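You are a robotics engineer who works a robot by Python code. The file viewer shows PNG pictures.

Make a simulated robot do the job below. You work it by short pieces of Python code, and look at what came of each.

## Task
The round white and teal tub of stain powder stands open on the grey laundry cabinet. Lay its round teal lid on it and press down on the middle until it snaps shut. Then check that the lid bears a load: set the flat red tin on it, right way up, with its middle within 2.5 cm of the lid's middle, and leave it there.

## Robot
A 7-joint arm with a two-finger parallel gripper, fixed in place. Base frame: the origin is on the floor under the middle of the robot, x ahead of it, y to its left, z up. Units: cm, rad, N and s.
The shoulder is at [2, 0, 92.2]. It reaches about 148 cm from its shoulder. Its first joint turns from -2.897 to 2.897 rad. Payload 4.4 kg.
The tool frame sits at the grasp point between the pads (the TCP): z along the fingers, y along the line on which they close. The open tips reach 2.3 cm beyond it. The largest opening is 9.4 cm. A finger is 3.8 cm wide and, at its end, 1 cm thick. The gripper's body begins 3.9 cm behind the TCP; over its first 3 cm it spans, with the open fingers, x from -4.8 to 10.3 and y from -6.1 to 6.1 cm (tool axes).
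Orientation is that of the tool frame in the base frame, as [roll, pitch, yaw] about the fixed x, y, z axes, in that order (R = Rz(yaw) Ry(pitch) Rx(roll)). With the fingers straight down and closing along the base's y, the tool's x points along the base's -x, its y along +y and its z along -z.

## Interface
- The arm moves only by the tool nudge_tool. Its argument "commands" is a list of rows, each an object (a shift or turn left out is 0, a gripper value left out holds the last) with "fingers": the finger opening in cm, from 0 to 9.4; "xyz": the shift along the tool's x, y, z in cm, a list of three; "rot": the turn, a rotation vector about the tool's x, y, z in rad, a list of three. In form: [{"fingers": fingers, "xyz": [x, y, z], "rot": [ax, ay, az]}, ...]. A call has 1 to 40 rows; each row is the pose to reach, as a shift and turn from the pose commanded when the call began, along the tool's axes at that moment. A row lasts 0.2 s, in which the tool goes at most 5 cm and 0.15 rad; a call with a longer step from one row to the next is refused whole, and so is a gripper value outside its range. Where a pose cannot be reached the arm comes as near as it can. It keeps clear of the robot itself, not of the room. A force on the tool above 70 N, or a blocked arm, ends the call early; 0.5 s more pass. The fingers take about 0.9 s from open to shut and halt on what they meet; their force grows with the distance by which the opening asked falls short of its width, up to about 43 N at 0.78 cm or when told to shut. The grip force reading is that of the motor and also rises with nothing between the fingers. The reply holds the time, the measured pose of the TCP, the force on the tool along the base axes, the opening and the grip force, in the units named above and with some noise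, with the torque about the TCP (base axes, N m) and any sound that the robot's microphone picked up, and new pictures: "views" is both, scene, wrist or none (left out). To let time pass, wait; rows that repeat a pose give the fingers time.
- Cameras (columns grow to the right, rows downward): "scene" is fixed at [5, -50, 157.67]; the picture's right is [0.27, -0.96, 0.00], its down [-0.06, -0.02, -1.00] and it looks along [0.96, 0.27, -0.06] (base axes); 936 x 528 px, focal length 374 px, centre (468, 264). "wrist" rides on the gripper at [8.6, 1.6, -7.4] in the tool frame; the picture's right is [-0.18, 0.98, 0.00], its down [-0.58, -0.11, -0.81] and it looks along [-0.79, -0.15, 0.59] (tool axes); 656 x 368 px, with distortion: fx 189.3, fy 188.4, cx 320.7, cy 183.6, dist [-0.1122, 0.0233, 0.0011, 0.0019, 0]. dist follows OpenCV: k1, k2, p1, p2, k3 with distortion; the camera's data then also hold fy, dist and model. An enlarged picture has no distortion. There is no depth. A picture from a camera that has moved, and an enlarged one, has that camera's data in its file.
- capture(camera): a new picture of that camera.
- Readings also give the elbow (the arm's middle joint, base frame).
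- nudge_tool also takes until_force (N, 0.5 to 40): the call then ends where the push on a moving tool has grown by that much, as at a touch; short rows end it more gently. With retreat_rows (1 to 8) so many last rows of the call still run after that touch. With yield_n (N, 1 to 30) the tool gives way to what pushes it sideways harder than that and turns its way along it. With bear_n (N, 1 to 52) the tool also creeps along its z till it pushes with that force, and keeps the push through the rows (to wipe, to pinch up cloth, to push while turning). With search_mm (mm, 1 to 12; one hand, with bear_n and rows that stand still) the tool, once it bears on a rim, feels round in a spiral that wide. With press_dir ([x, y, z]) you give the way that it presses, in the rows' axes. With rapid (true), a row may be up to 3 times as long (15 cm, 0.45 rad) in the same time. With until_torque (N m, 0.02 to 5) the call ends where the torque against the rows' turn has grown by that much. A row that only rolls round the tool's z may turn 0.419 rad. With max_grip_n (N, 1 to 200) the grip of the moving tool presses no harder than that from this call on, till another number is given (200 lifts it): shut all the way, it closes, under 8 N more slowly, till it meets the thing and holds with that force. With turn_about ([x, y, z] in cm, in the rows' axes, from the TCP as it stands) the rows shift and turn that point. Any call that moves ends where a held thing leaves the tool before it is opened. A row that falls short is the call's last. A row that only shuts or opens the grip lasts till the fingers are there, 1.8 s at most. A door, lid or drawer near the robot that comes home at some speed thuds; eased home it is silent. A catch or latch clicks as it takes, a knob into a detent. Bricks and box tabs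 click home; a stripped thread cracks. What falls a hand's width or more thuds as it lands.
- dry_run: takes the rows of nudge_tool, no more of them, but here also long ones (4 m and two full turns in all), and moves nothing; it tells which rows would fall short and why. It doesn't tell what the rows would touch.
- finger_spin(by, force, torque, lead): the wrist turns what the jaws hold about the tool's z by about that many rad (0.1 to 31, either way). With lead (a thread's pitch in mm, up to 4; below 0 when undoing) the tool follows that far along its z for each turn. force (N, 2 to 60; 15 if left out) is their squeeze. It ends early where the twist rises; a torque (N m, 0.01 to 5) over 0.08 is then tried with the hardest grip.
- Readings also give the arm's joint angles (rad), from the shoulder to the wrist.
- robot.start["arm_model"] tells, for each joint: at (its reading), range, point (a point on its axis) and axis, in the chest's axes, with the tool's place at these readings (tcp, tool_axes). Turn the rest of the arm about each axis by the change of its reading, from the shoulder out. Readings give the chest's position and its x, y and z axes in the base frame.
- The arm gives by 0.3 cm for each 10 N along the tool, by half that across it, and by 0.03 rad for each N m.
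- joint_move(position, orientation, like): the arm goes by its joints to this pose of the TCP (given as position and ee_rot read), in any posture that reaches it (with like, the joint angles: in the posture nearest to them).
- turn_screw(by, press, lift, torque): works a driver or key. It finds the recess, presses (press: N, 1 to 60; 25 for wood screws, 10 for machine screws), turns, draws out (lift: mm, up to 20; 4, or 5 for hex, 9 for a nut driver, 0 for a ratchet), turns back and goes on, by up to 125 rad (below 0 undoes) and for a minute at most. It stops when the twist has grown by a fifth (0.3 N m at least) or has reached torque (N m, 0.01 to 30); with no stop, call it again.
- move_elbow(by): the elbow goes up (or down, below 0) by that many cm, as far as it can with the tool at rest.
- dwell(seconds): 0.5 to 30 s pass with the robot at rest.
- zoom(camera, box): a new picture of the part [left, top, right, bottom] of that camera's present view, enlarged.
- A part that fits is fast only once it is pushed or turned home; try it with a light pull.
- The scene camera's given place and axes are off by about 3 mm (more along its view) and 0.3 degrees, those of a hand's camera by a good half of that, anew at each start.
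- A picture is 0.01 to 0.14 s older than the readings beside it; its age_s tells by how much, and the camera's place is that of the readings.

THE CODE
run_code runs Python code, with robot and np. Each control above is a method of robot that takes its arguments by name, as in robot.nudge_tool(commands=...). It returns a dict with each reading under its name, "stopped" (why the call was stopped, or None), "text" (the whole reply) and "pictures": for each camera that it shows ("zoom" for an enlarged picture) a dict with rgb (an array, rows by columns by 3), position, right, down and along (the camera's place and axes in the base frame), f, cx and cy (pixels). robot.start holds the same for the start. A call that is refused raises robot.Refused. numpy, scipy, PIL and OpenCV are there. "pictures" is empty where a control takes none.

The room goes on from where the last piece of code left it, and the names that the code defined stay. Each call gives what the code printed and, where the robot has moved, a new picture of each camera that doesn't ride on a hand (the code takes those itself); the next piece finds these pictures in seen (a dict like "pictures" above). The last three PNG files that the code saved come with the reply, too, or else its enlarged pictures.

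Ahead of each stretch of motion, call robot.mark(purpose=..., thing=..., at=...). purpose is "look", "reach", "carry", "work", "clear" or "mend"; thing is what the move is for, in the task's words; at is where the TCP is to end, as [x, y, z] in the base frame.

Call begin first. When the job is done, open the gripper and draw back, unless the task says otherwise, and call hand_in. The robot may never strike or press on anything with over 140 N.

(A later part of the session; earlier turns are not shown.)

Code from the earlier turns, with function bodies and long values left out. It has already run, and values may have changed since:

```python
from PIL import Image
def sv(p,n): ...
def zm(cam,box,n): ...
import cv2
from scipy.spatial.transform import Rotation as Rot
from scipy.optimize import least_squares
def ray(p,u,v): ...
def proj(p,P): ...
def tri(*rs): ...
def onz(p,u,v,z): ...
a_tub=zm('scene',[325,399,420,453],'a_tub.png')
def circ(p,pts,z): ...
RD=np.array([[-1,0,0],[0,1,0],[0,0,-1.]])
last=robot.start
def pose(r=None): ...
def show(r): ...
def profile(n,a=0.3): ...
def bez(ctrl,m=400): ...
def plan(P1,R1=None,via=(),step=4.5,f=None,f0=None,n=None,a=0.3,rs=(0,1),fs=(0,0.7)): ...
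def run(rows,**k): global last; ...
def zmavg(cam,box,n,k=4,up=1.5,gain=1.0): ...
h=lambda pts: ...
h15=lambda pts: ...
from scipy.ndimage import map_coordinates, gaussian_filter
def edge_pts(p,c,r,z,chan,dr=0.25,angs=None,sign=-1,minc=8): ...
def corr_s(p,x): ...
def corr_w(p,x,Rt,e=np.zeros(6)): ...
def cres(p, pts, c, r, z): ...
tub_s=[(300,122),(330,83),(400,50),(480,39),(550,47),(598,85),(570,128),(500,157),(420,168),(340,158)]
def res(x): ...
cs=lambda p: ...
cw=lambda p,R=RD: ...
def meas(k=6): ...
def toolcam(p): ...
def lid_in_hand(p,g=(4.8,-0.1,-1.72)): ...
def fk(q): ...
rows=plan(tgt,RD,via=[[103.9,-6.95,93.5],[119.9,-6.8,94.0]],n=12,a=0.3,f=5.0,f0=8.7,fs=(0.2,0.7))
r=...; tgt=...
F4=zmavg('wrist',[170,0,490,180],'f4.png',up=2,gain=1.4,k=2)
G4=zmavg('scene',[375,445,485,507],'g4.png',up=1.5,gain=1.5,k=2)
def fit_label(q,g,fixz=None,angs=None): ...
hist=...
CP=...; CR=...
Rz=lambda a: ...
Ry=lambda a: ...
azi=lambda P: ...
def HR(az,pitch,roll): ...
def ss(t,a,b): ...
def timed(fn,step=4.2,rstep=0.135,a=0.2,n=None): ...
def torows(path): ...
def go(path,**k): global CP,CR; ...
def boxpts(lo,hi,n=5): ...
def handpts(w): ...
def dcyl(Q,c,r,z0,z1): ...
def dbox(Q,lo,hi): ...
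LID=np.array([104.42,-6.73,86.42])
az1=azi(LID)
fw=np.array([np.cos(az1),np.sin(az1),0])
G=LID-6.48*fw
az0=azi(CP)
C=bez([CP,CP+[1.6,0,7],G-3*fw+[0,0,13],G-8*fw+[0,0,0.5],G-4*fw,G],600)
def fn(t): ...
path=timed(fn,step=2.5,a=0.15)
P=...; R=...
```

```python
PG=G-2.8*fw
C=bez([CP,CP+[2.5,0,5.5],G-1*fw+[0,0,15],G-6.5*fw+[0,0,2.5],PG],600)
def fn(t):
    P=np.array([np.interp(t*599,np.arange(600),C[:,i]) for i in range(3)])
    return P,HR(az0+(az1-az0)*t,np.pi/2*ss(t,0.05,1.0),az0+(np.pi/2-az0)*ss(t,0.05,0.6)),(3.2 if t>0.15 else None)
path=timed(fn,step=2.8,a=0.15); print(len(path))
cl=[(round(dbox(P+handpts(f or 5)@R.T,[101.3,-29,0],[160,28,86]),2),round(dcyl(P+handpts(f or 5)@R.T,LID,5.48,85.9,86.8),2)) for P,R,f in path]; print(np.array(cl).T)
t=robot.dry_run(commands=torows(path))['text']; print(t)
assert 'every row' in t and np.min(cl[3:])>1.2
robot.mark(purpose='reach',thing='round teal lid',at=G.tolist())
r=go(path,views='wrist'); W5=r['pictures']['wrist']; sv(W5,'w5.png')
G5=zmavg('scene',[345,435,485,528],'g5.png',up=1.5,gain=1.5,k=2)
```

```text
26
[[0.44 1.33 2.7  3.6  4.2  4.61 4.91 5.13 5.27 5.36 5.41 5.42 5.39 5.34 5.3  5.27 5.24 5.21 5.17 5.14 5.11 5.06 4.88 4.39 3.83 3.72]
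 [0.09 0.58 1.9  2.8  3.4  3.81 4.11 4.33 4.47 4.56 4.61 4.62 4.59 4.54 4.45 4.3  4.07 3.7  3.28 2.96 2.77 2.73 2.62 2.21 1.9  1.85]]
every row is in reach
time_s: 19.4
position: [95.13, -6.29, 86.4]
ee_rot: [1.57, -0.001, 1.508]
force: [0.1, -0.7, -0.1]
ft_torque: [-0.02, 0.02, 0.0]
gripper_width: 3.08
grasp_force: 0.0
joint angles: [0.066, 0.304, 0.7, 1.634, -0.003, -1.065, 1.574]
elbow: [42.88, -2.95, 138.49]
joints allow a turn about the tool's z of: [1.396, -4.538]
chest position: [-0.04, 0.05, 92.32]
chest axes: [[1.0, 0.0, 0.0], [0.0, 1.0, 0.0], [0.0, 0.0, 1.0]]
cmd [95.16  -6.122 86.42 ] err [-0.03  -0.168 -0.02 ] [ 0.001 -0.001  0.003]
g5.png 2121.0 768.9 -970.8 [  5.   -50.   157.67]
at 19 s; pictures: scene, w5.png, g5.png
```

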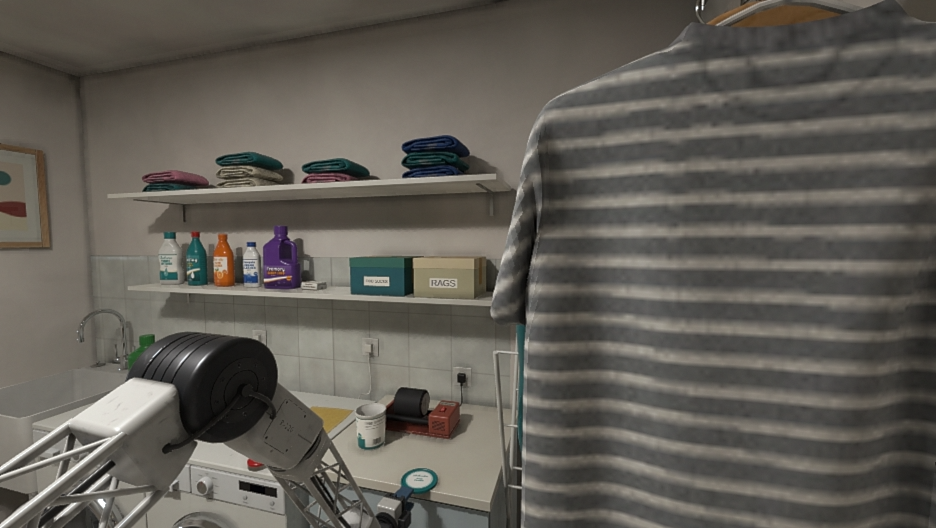

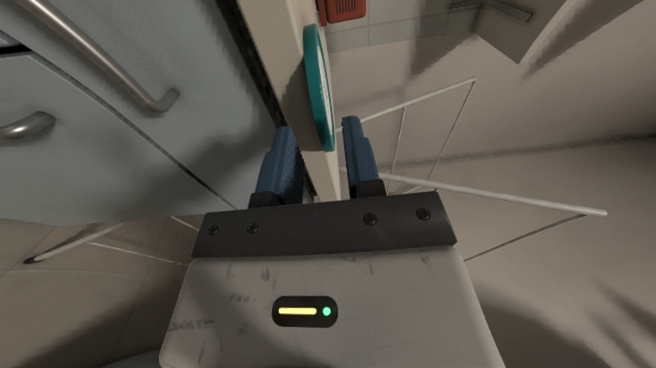

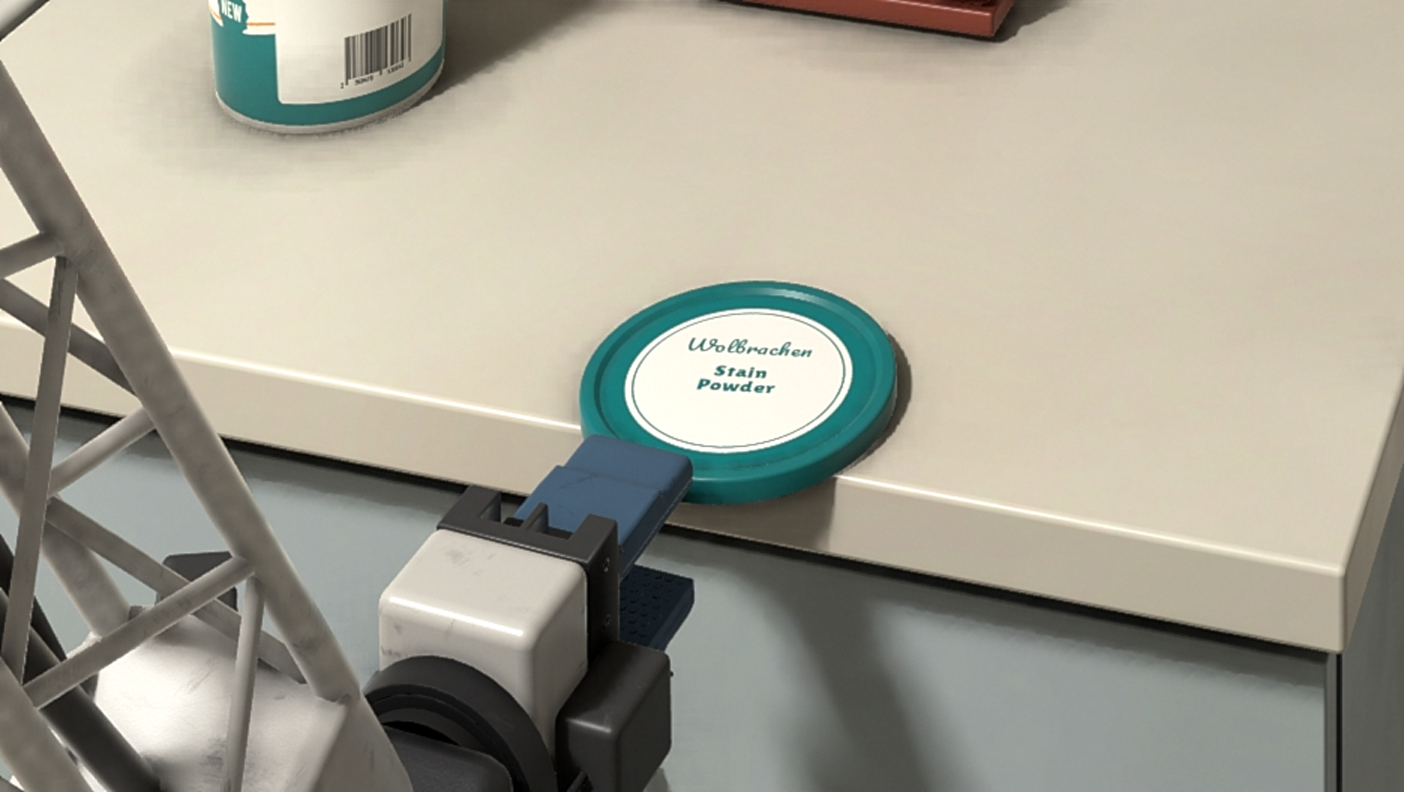

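```python
def overlay(p,curves,n,up=2,gain=1.5,rot=0):
    im=cv2.resize(np.clip(np.asarray(p['rgb'])*gain,0,255).astype(np.uint8),None,fx=up,fy=up,interpolation=cv2.INTER_CUBIC)
    for Q,col in curves:
        for u,v in (proj(p,Q)+0.5)*up-0.5:
            if abs(u)<5000 and abs(v)<5000: cv2.circle(im,(int(round(u*8)),int(round(v*8))),10,col,-1,cv2.LINE_AA,3)
    Image.fromarray(np.rot90(im,rot)).save(n)
def ring(c,r,R=np.eye(3),n=72):
    a=np.linspace(0,2*np.pi,n,endpoint=False); return np.array(c)+np.c_[r*np.cos(a),r*np.sin(a),0*a]@R.T
F5=zmavg('wrist',[190,10,470,170],None,k=3); R5=pose()[1]
print(fit_label(cs(G5),(104.5,-6.7,86.72),86.712))
overlay(cw(F5,R5),[(ring([104.42,-6.73,85.93],5.48),(255,0,0)),(ring([104.42,-6.73,86.8],5.42),(255,255,0))],'o5.png')
```

```text
None 376.7 308.4 400.2 [88.35  2.86 88.02]
(array([104.483,  -6.708,  86.712]), 0.09, 48)
at 19 s; pictures: o5.png
```

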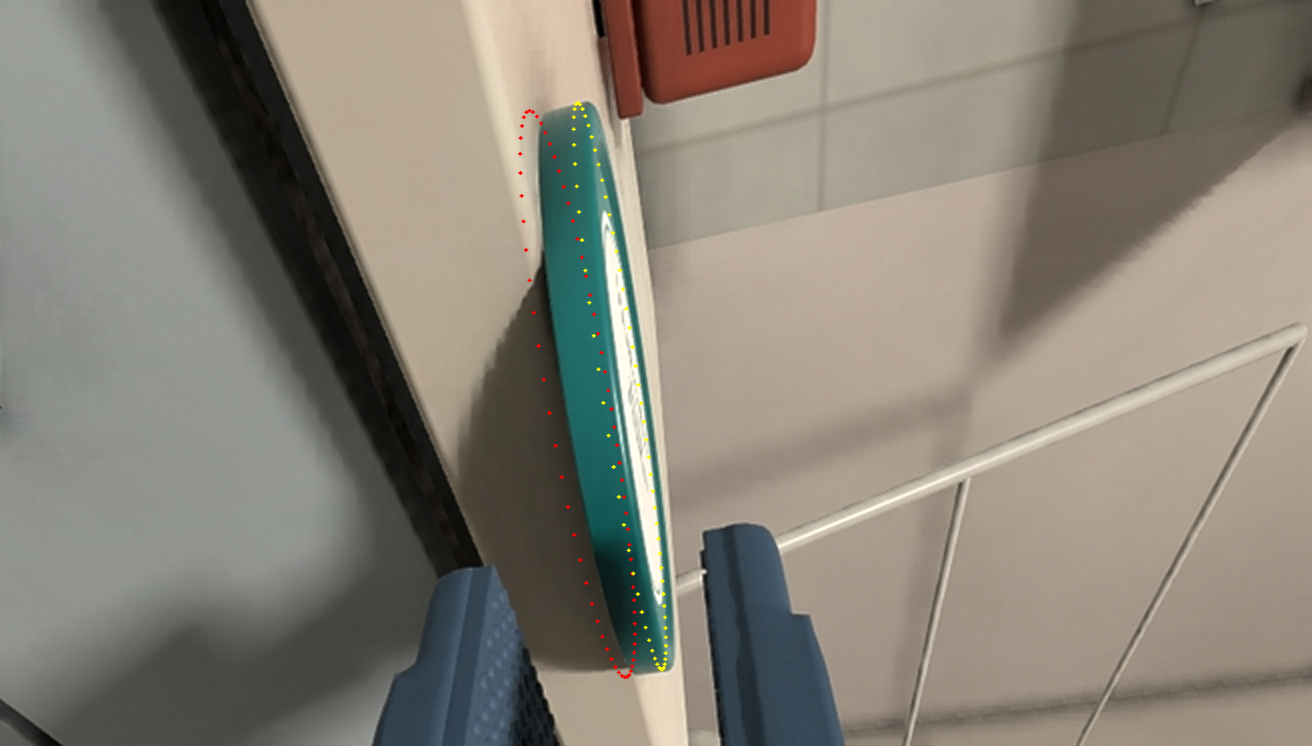

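```python
RH=HR(0,np.pi/2,np.pi/2)
def handcam(p):
    # camera in a frame at the TCP: x along the fingers, y left, z up (hand level)
    q=toolcam(p); M=RH@RD.T
    for k in ('position','right','down','along'): q[k]=M@q[k]
    return q
q=handcam(F5); print(q['position'])
bot=h([(541,130),(540,200),(546,280),(556,350),(570,430),(588,520),(608,600),(622,650)]); top=h([(601,140),(620,215),(640,310),(656,410),(668,520),(674,620)])
side=h([(565,105),(650,673)])
def rs(y):
    o=[]
    for u,v in side:
        a,d=ray(q,u,v); d2=d[:2]/np.linalg.norm(d[:2]); w=y[:2]-a[:2]; o.append((abs(w[0]*d2[1]-w[1]*d2[0])-5.48)*25)
    return np.r_[cres(q,bot,y[:2],5.48,y[2]),cres(q,top,y[:2],5.40,y[3]),o]
s=least_squares(rs,[9.3,0,-0.2,0.65]); print(s.x,s.fun)
print((proj(q,[[2.28,1.87,1.6],[2.28,1.87,-1.6],[2.28,-1.87,-1.6]])+0.5)*2-0.5)
```

```text
[-7.523  8.61   1.629]
[ 9.383 -0.046 -0.289  0.669] [ 0.887 -0.196 -1.076 -0.722 -0.114  0.311  0.958  0.311  1.94   2.315  0.014 -0.882 -0.129  1.521  0.579  0.23 ]
[[700.021 531.697]
 [492.861 565.919]
 [554.25  725.908]]
at 19 s; pictures: none, as the robot has not moved
```

```python
def line(P1,R1=None,f=None,via=(),n=None,step=4.2,a=0.3,rs=(0,1)):
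    R0=CR.copy(); R1=R0 if R1 is None else R1; C=bez([CP,*via,P1],600); rv=Rot.from_matrix(R0.T@R1).as_rotvec()
    def fn(t): return np.array([np.interp(t*599,np.arange(600),C[:,i]) for i in range(3)]),R0@Rot.from_rotvec(rv*np.clip((t-rs[0])/(rs[1]-rs[0]),0,1)).as_matrix(),f
    return timed(fn,step=step,a=a,n=n)
G=CP+2.9*fw+[0,0,0.22]
robot.mark(purpose='reach',thing='round teal lid',at=G.tolist())
path=line(G,n=5,a=0.45); path+=[(G,CR,0.0),(G,CR,None),(G,CR,None)]
r=go(path,max_grip_n=20)
F6=zmavg('wrist',[190,10,470,210],'f6.png',k=2,up=2,gain=1.5)
G6=zmavg('scene',[345,435,485,528],'g6.png',up=1.5,gain=1.5,k=2)
print(fit_label(cs(G6),(104.5,-6.7,86.72),86.712,angs=np.radians(np.arange(-110,120,8))))
```

```text
time_s: 22.7
position: [97.99, -6.32, 86.6]
ee_rot: [1.568, -0.001, 1.508]
force: [0.7, -0.2, -0.6]
mean force: [0.15, -0.25, 0.64]
ft_torque: [0.0, -0.04, 0.02]
gripper_width: 0.88
grasp_force: 28.9
joint angles: [0.066, 0.337, 0.684, 1.587, -0.003, -1.038, 1.574]
elbow: [44.45, -2.75, 137.62]
joints allow a turn about the tool's z of: [1.396, -4.538]
chest position: [-0.04, 0.05, 92.32]
chest axes: [[1.0, 0.0, 0.0], [0.0, 1.0, 0.0], [0.0, 0.0, 1.0]]
cmd [98.054 -6.312 86.64 ] err [-0.064 -0.008 -0.04 ] [ 0.001 -0.003  0.003]
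f6.png 307.8 312.0 327.0 [91.19  2.85 88.16]
g6.png 2121.0 768.9 -970.8 [  5.   -50.   157.67]
(array([104.533,  -6.688,  86.712]), 0.21, 29)
at 23 s; pictures: scene, f6.png, g6.png
```

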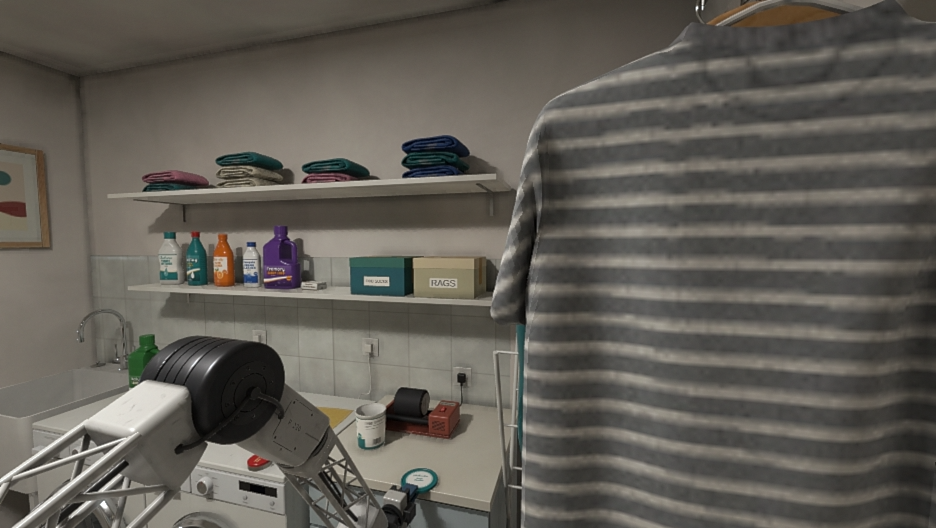

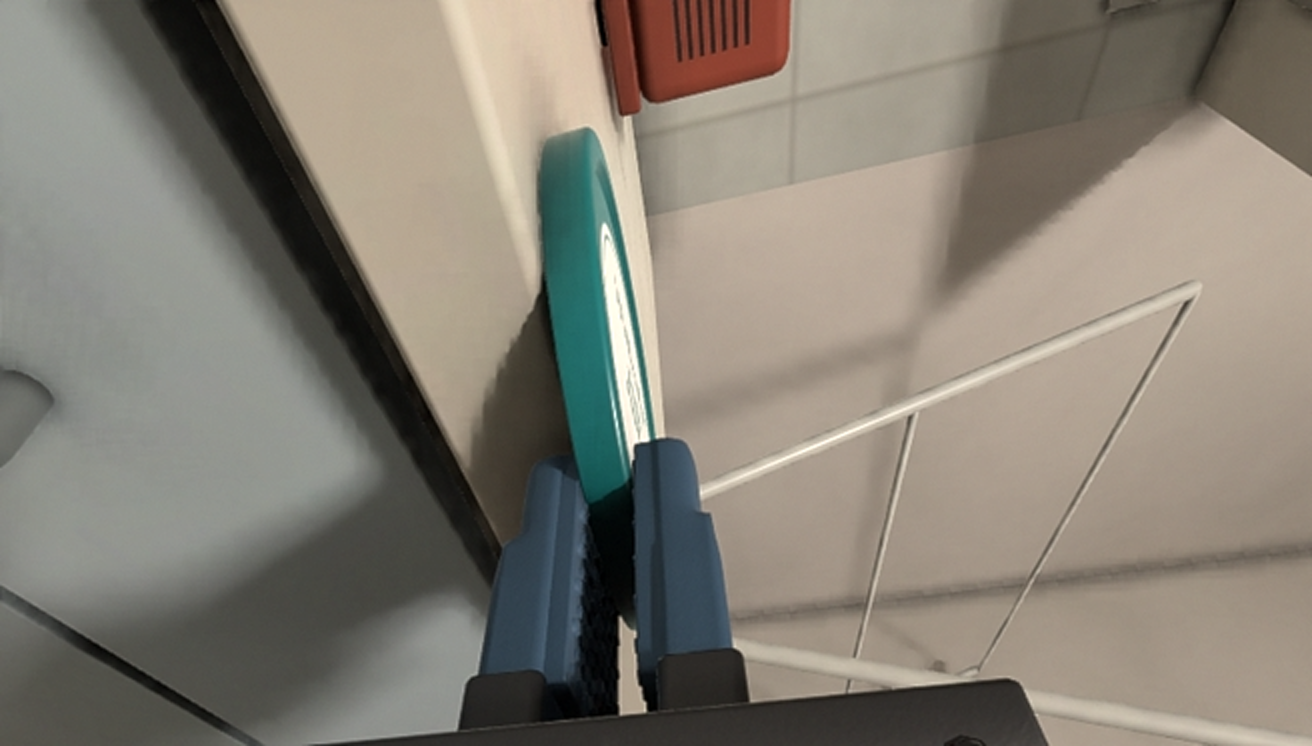

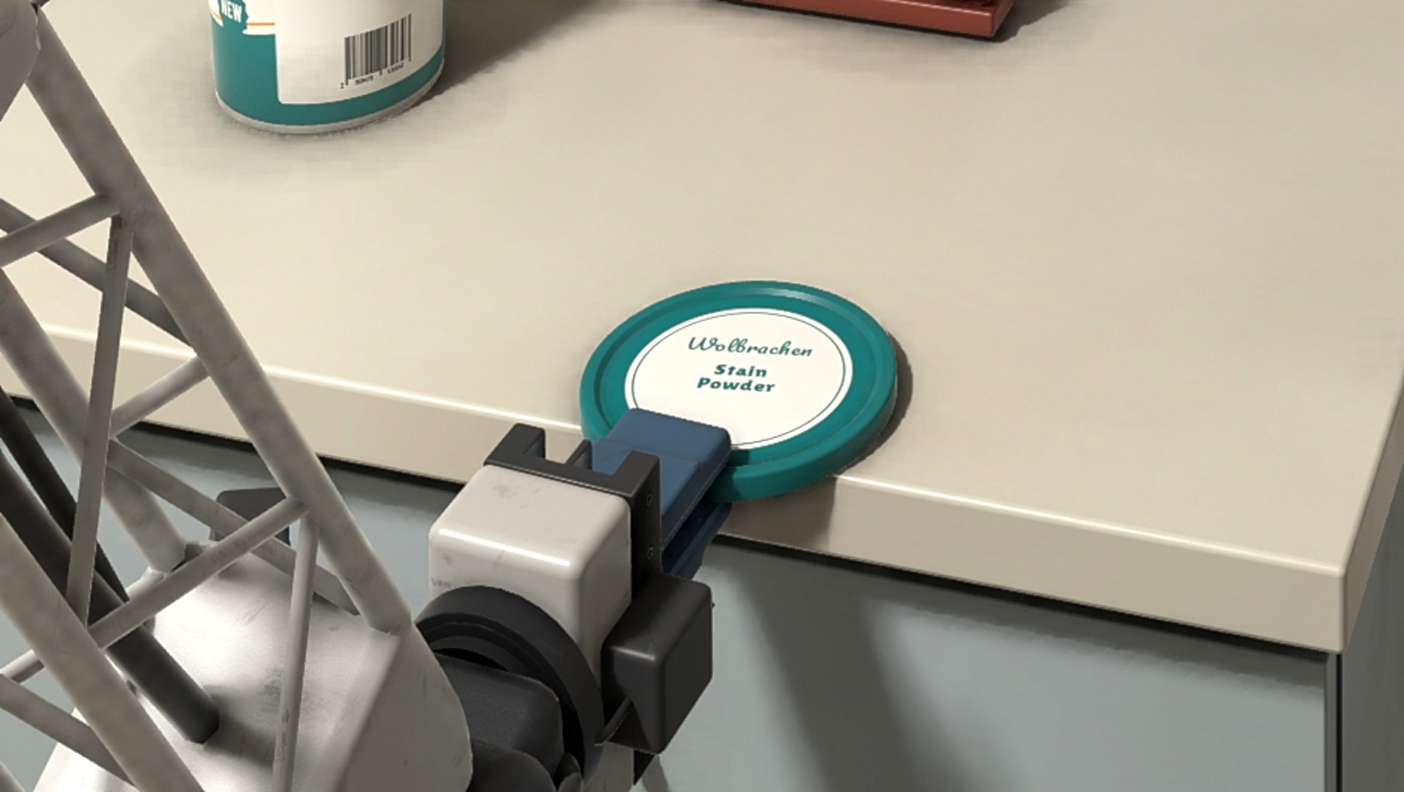

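```python
TUB=np.array([119.51,17.94,98.6]); az2=azi(TUB); fw2=np.array([np.cos(az2),np.sin(az2),0]); TH=0.135
H=TUB-6.45*fw2+[0,0,3.3]; RHv=HR(az2,np.pi/2-TH,np.pi/2)
C=bez([CP,CP+[0,0,12],[102,0,105],H+[-1.5,-2.5,2.5],H],600)
def fn(t):
    P=np.array([np.interp(t*599,np.arange(600),C[:,i]) for i in range(3)])
    return P,HR(azi(P),np.pi/2-TH*ss(t,0.3,1.0),np.pi/2),None
path=timed(fn,step=3.4,a=0.38); print(len(path))
lidpts=np.vstack([ring([0,y,6.5],5.5,np.array([[1,0,0],[0,0,1],[0,1,0.]])) for y in (-0.5,0.5)])
cl=[]
for P,R,f in path:
    Q=P+np.vstack([handpts(0.9),lidpts])@R.T; cl.append((dbox(Q,[101.3,-29,0],[160,28,86]),dcyl(Q,TUB,5.3,86,98.6)))
print(np.round(cl,1).T)
t=robot.dry_run(commands=torows(path))['text']; print(t)
assert 'every row' in t and np.min(cl[3:])>1.0
robot.mark(purpose='carry',thing='round teal lid',at=(H-[0,0,1.5]).tolist())
r=go(path)
F7=zmavg('wrist',[130,0,450,200],'f7.png',k=3,up=2,gain=1.4)
G7=zmavg('scene',[320,385,420,441],'g7.png',up=1.5,gain=1.4,k=3)
```

```text
19
[[ 0.2  0.5  0.9  2.1  4.2  6.5  7.1  8.2  9.2 10.1 10.9 11.5 11.7 11.6 11.3 11.  10.6 10.4 10.4]
 [18.1 18.1 18.  17.9 17.5 16.5 14.7 12.3  9.6  7.   4.6  3.4  3.2  2.8  2.3  1.8  1.4  1.2  1.2]]
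every row is in reach
time_s: 26.8
position: [113.14, 16.99, 101.73]
ee_rot: [1.704, 0.002, 1.718]
force: [-1.1, 0.7, 0.0]
ft_torque: [0.0, 0.01, 0.02]
gripper_width: 0.87
grasp_force: 28.9
joint angles: [-0.152, 0.421, 0.492, 1.346, 0.009, -0.555, 1.564]
elbow: [45.14, 6.55, 140.0]
joints allow a turn about the tool's z of: [1.396, -4.538]
chest position: [-0.04, 0.05, 92.32]
chest axes: [[1.0, 0.0, 0.0], [0.0, 1.0, 0.0], [0.0, 0.0, 1.0]]
cmd [113.134  16.967 101.9  ] err [ 0.006  0.023 -0.17 ] [-0.002 -0.002 -0.004]
f7.png 302.4 388.2 343.8 [104.7   24.37 104.28]
g7.png 3496.8 1385.3 -1130.6 [  5.   -50.   157.67]
at 27 s; pictures: scene, f7.png, g7.png
```

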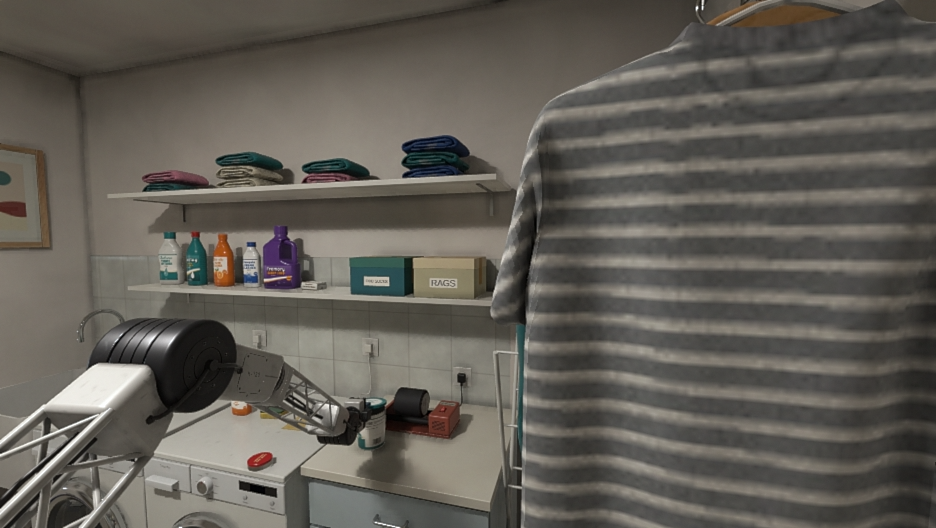

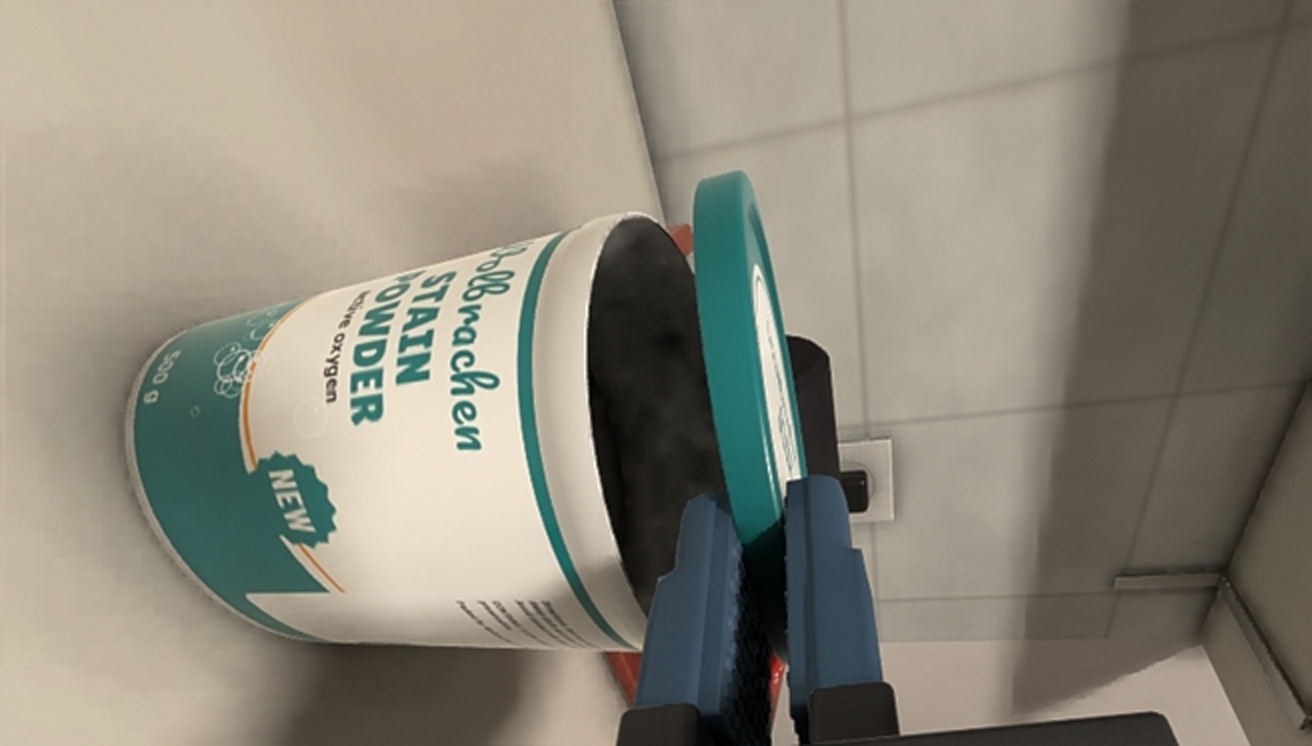

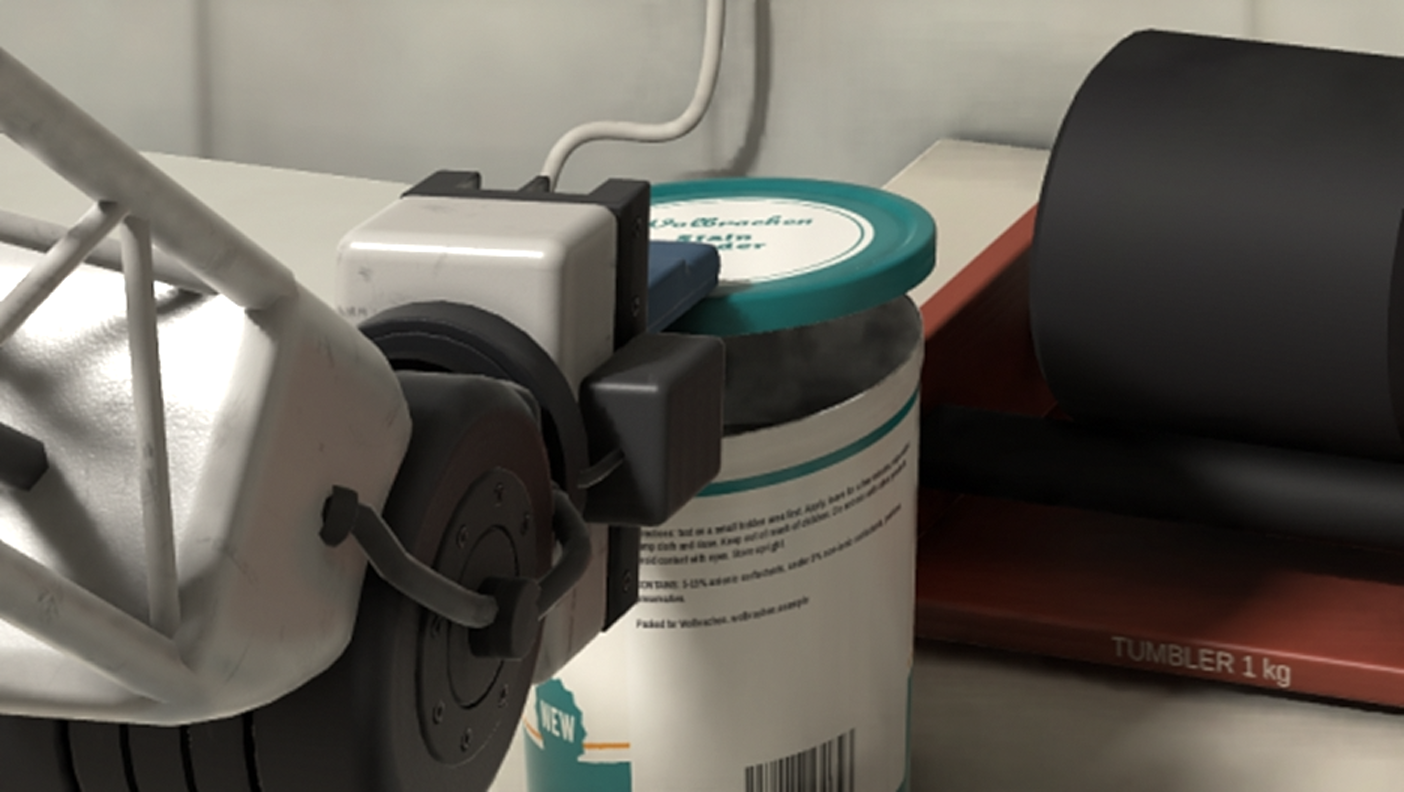

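```python
P7,R7=pose()
F8=zmavg('wrist',[150,25,450,205],None,k=4)
M7=R7@RH.T   # hand frame -> base
def lidrings(c,M): return [(ring(c+M@[0,0,-0.47],5.48,M),(255,0,0)),(ring(c+M@[0,0,0.47],5.38,M),(255,255,0)),(ring(c+M@[0,0,0.36],3.928,M),(255,0,255))]
cl7=P7+M7@[6.5,0,0]
cur=lidrings(cl7,M7)+[(ring([119.51,17.94,98.41],5.18),(0,0,255))]
overlay(cw(F8,R7),cur,'o8.png',up=3,gain=1.4,rot=1); overlay(cs(G7),cur,'o7.png',up=2,gain=1.4)
print(cl7)
```

```text
None 337.9 375.7 331.0 [104.7   24.37 104.28]
[119.513  17.933 100.867]
at 27 s; pictures: o8.png, o7.png
```

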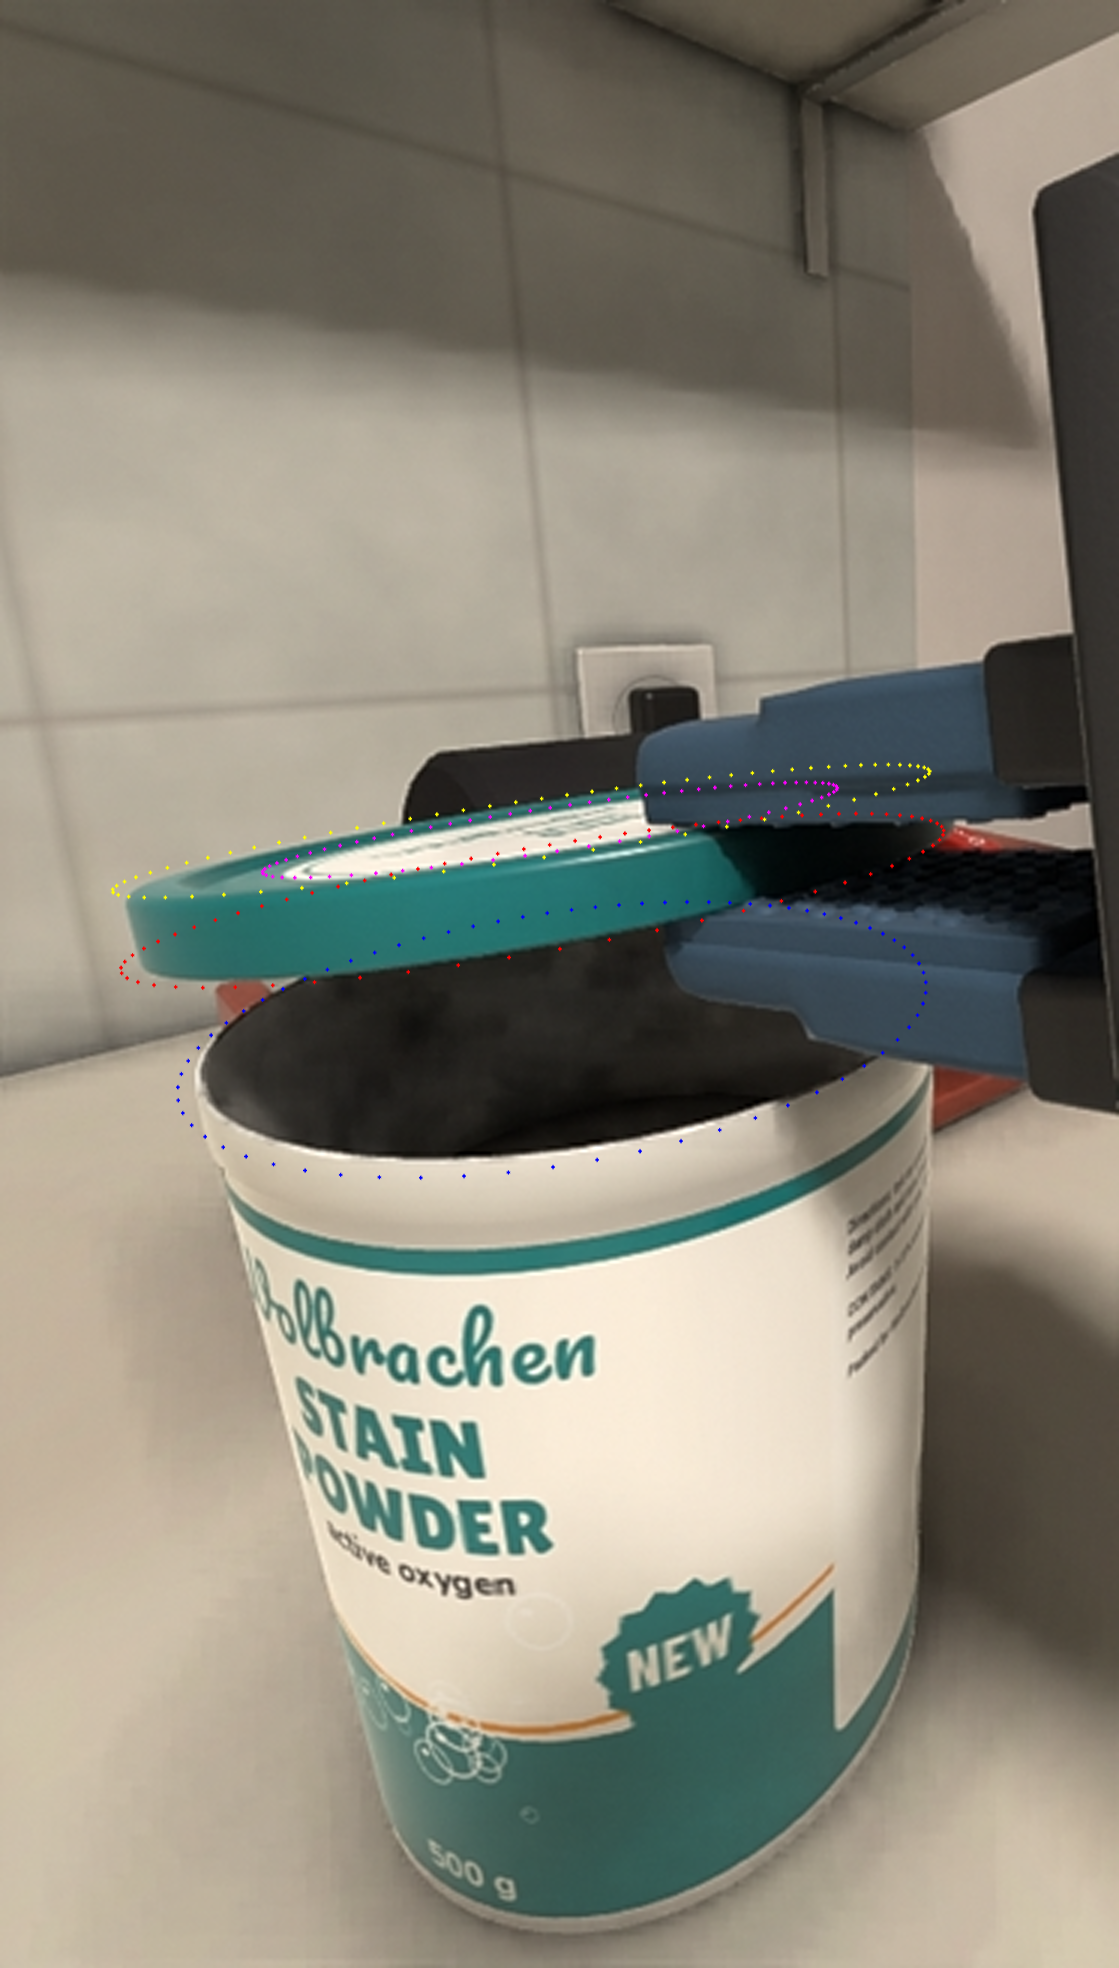

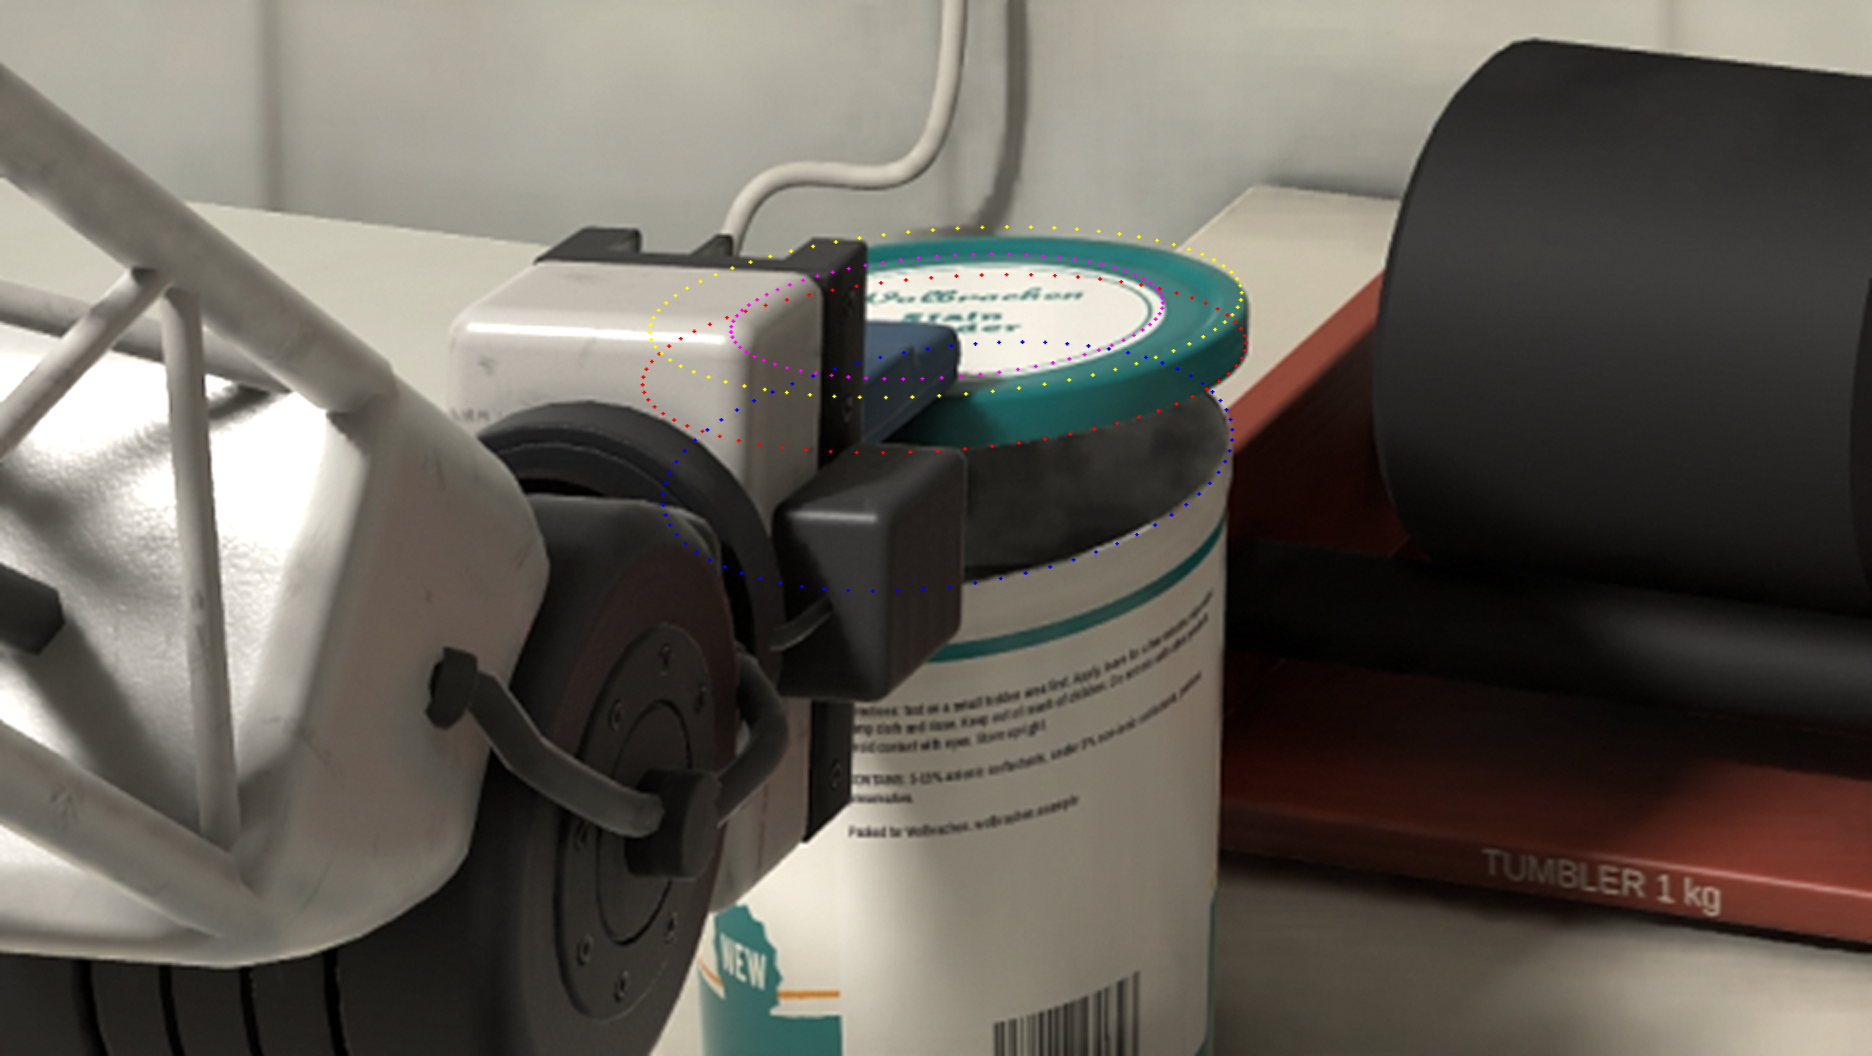

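```python
r3=lambda pts:np.array([((1967-y+0.5)/3-0.5,(x+0.5)/3-0.5) for x,y in pts])
def refine(p,pts,chan,w=2.0):
    pts=np.array(pts,float); g=gaussian_filter(np.asarray(p['rgb'],float)@np.array(chan,float),0.6); t=np.gradient(pts,axis=0); t/=np.linalg.norm(t,axis=1)[:,None]; o=[]
    for a,b in zip(pts,t):
        nn=np.array([b[1],-b[0]]); s=np.linspace(-w,w,41); uv=a+s[:,None]*nn; d=np.abs(np.gradient(map_coordinates(g,[uv[:,1],uv[:,0]],order=3))); i=np.argmax(d); o.append(uv[i] if 0<i<40 else a)
    return np.array(o)
def rres(p,pts,c,r,M=np.eye(3)):
    U=proj(p,ring(c,r,M,720)); o=[]
    for a in pts:
        i=np.argmin(((U-a)**2).sum(1)); t=U[(i+1)%720]-U[i-1]; t/=np.linalg.norm(t); d=a-U[i]; o.append(d[0]*t[1]-d[1]*t[0])
    return np.array(o)
def sres(p,pts,c,r,M=np.eye(3)):
    o=[]
    for u,v in pts:
        a,d=ray(p,u,v); n=np.cross(d,M[:,2]); n/=np.linalg.norm(n); o.append((abs((c-a)@n)-r)*p['f']/np.linalg.norm(c-a))
    return np.array(o)
TE=(-1,0.5,0.5); GR=(.33,.33,.33)
w_lb=refine(F8,r3([(180,976),(240,979),(300,976),(380,969),(460,957),(540,944),(620,928),(680,913)]),(0,1,0))
w_lt=refine(F8,r3([(160,874),(220,858),(300,841),(380,826),(460,814),(540,803),(620,793)]),TE)
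w_ls=refine(F8,r3([(127,915),(131,935),(135,955)]),(1,0,0))
w_tr=refine(F8,r3([(225,1116),(270,1138),(340,1154),(420,1159),(500,1157),(580,1148),(660,1133),(740,1114),(820,1087),(870,1065)]),GR)
w_tf=r3([(285,985),(250,1004),(215,1032),(196,1072)])
w_band=refine(F8,r3([(250,1215),(300,1234),(380,1248),(460,1251),(560,1243),(660,1225),(760,1195),(840,1158),(900,1115)]),(1,0,0))
s_lb=refine(G7,h([(980,446),(1040,438),(1100,426),(1160,408),(1215,383),(1238,362)]),TE)
s_lt=refine(G7,h([(880,245),(940,238),(1000,236),(1060,237),(1120,242),(1180,252),(1225,274)]),(1,0,0))
s_ls=refine(G7,h([(1249,310),(1248,325),(1247,338)]),(1,0,0))
s_tr=refine(G7,h([(980,582),(1040,569),(1100,550),(1160,521),(1205,485),(1226,452)]),GR)
s_band=refine(G7,h([(950,645),(1020,634),(1080,617),(1140,591),(1190,558),(1218,525)]),(1,0,0))
def rj(y):
    e=y[:6]; cl=y[6:9]; Ml=Rot.from_rotvec(M7@[y[9],y[10],0]).as_matrix()@M7; ct=y[11:14]; rl,hl,rt,rb,hb=y[14:19]
    qw=corr_s(cw(F8,R7),e); qs=cs(G7); n=Ml[:,2]
    return np.concatenate([e/np.r_[[0.15]*3,[0.004]*3],(cl-cl7)/0.25,y[9:11]/0.03,(ct-[119.51,17.94,98.41])/0.15,[(rl-5.48)/0.03,(hl-0.95)/0.04,(rt-5.13)/0.06],
      rres(qw,w_lb,cl-n*hl/2,rl,Ml)/0.5,rres(qw,w_lt,cl+n*hl/2,rl-0.1,Ml)/0.5,sres(qw,w_ls,cl,rl,Ml)/0.5,rres(qw,w_tr,ct,rt)/0.5,rres(qw,w_tf,ct,rt+0.07)/1.0,rres(qw,w_band,ct-[0,0,hb],rb)/0.5,
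      rres(qs,s_lb,cl-n*hl/2,rl,Ml)/0.5,rres(qs,s_lt,cl+n*hl/2,rl-0.1,Ml)/0.5,sres(qs,s_ls,cl,rl,Ml)/0.5,rres(qs,s_tr,ct,rt)/0.5,rres(qs,s_band,ct-[0,0,hb],rb)/0.5,rres(cs(a_tub),np.array(tub_s[:6],float),ct,rt+0.07)/1.0])
s=least_squares(rj,np.r_[np.zeros(6),cl7,0,0,119.51,17.94,98.41,5.48,0.95,5.13,5.1,1.3],x_scale='jac',loss='soft_l1',diff_step=None)
y=s.x; print(y); print(np.round(s.fun,1))
Cov=np.linalg.inv(s.jac.T@s.jac); A=np.zeros((3,19)); A[:,6:9]=Rz(az2).T; A[:,11:14]=-Rz(az2).T
print('lid - tub (fwd,left,up)',A@y,np.sqrt(np.diag(A@Cov@A.T)))
F9=zmavg('wrist',[255,40,345,95],'f9.png',k=3,up=2,gain=1.4)
```

```text
[  0.031   0.139  -0.134  -0.004  -0.001   0.001 119.493  17.895 100.777  -0.01    0.014 119.414  17.901  98.457   5.478   0.901   5.108   5.109
   1.109]
[ 0.2  0.9 -0.9 -1.1 -0.2  0.3 -0.1 -0.2 -0.4 -0.3  0.5 -0.6 -0.3  0.3 -0.1 -1.2 -0.4  2.1 -0.8 -0.4  0.5 -0.2 -0.1 -0.4  0.4 -0.4  0.3  0.6  0.3
 -0.3  0.  -0.1 -0.2  0.2  0.   0.1  0.4  0.6  0.2  0.4  0.2  0.4  0.6 -2.5 -2.5  0.2 -0.2 -0.4  0.6 -4.   0.2 -0.3 -0.2 -0.1 -0.3 -0.1  0.4  0.6
 -0.3  0.1 -0.1 -0.2  0.5  0.6 -1.6  1.2 -0.4 -0.   0.5 -0.1  0.1  0.4  0.3  0.1 -0.8  0.6 -2.3  1.1 -1.8  0.  -0.2  0.4 -0.1  0.3  0.3  1.   0.
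  2.4 -0.5 -0.2  0.4 -0.6]
lid - tub (fwd,left,up) [ 0.077 -0.018  2.32 ] [0.093 0.013 0.037]
f9.png 1077.5 458.8 894.3 [104.7   24.37 104.28]
at 27 s; pictures: f9.png
```

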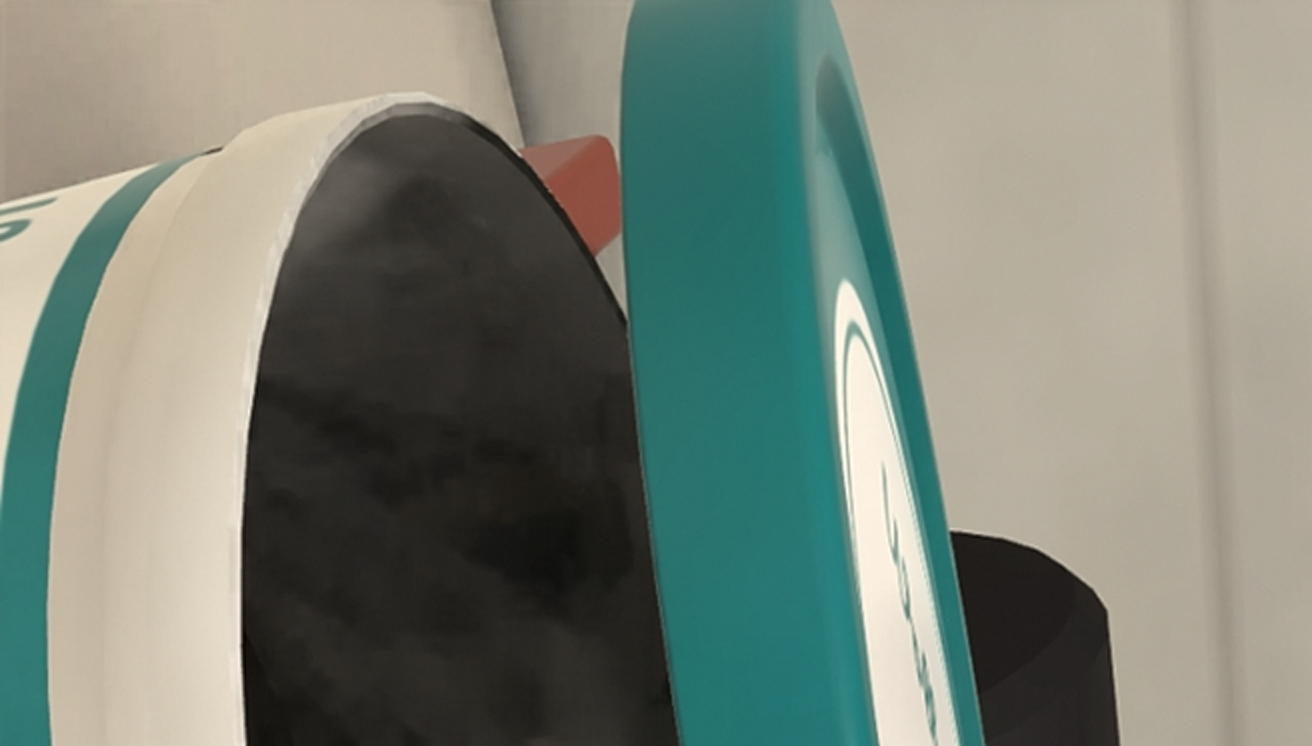

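```python
lf2=np.array([-fw2[1],fw2[0],0])
T=CP+0.12*fw2+0.02*lf2+[0,0,-1.15]
robot.mark(purpose='carry',thing='round teal lid',at=T.tolist())
r=go(line(T,n=5,a=0.45),until_force=3)
F10=zmavg('wrist',[150,25,450,205],None,k=3); G10=zmavg('scene',[320,385,420,441],'g10.png',up=1.5,gain=1.4,k=3)
overlay(F10,[],'o10.png',up=3,gain=1.4,rot=1)
```

```text
time_s: 28.1
position: [113.15, 16.95, 100.71]
ee_rot: [1.702, 0.001, 1.718]
force: [0.3, -0.3, -0.8]
ft_torque: [0.01, 0.02, 0.01]
gripper_width: 0.87
grasp_force: 28.7
joint angles: [-0.152, 0.429, 0.497, 1.344, 0.007, -0.567, 1.564]
elbow: [45.53, 6.67, 139.47]
joints allow a turn about the tool's z of: [1.396, -4.538]
chest position: [-0.04, 0.05, 92.32]
chest axes: [[1.0, 0.0, 0.0], [0.0, 1.0, 0.0], [0.0, 0.0, 1.0]]
cmd [113.249  17.004 100.75 ] err [-0.099 -0.054 -0.04 ] [-0.    -0.004 -0.004]
None 337.9 375.7 331.0 [104.85  24.38 103.39]
g10.png 3496.8 1385.3 -1130.6 [  5.   -50.   157.67]
at 28 s; pictures: scene, g10.png, o10.png
```

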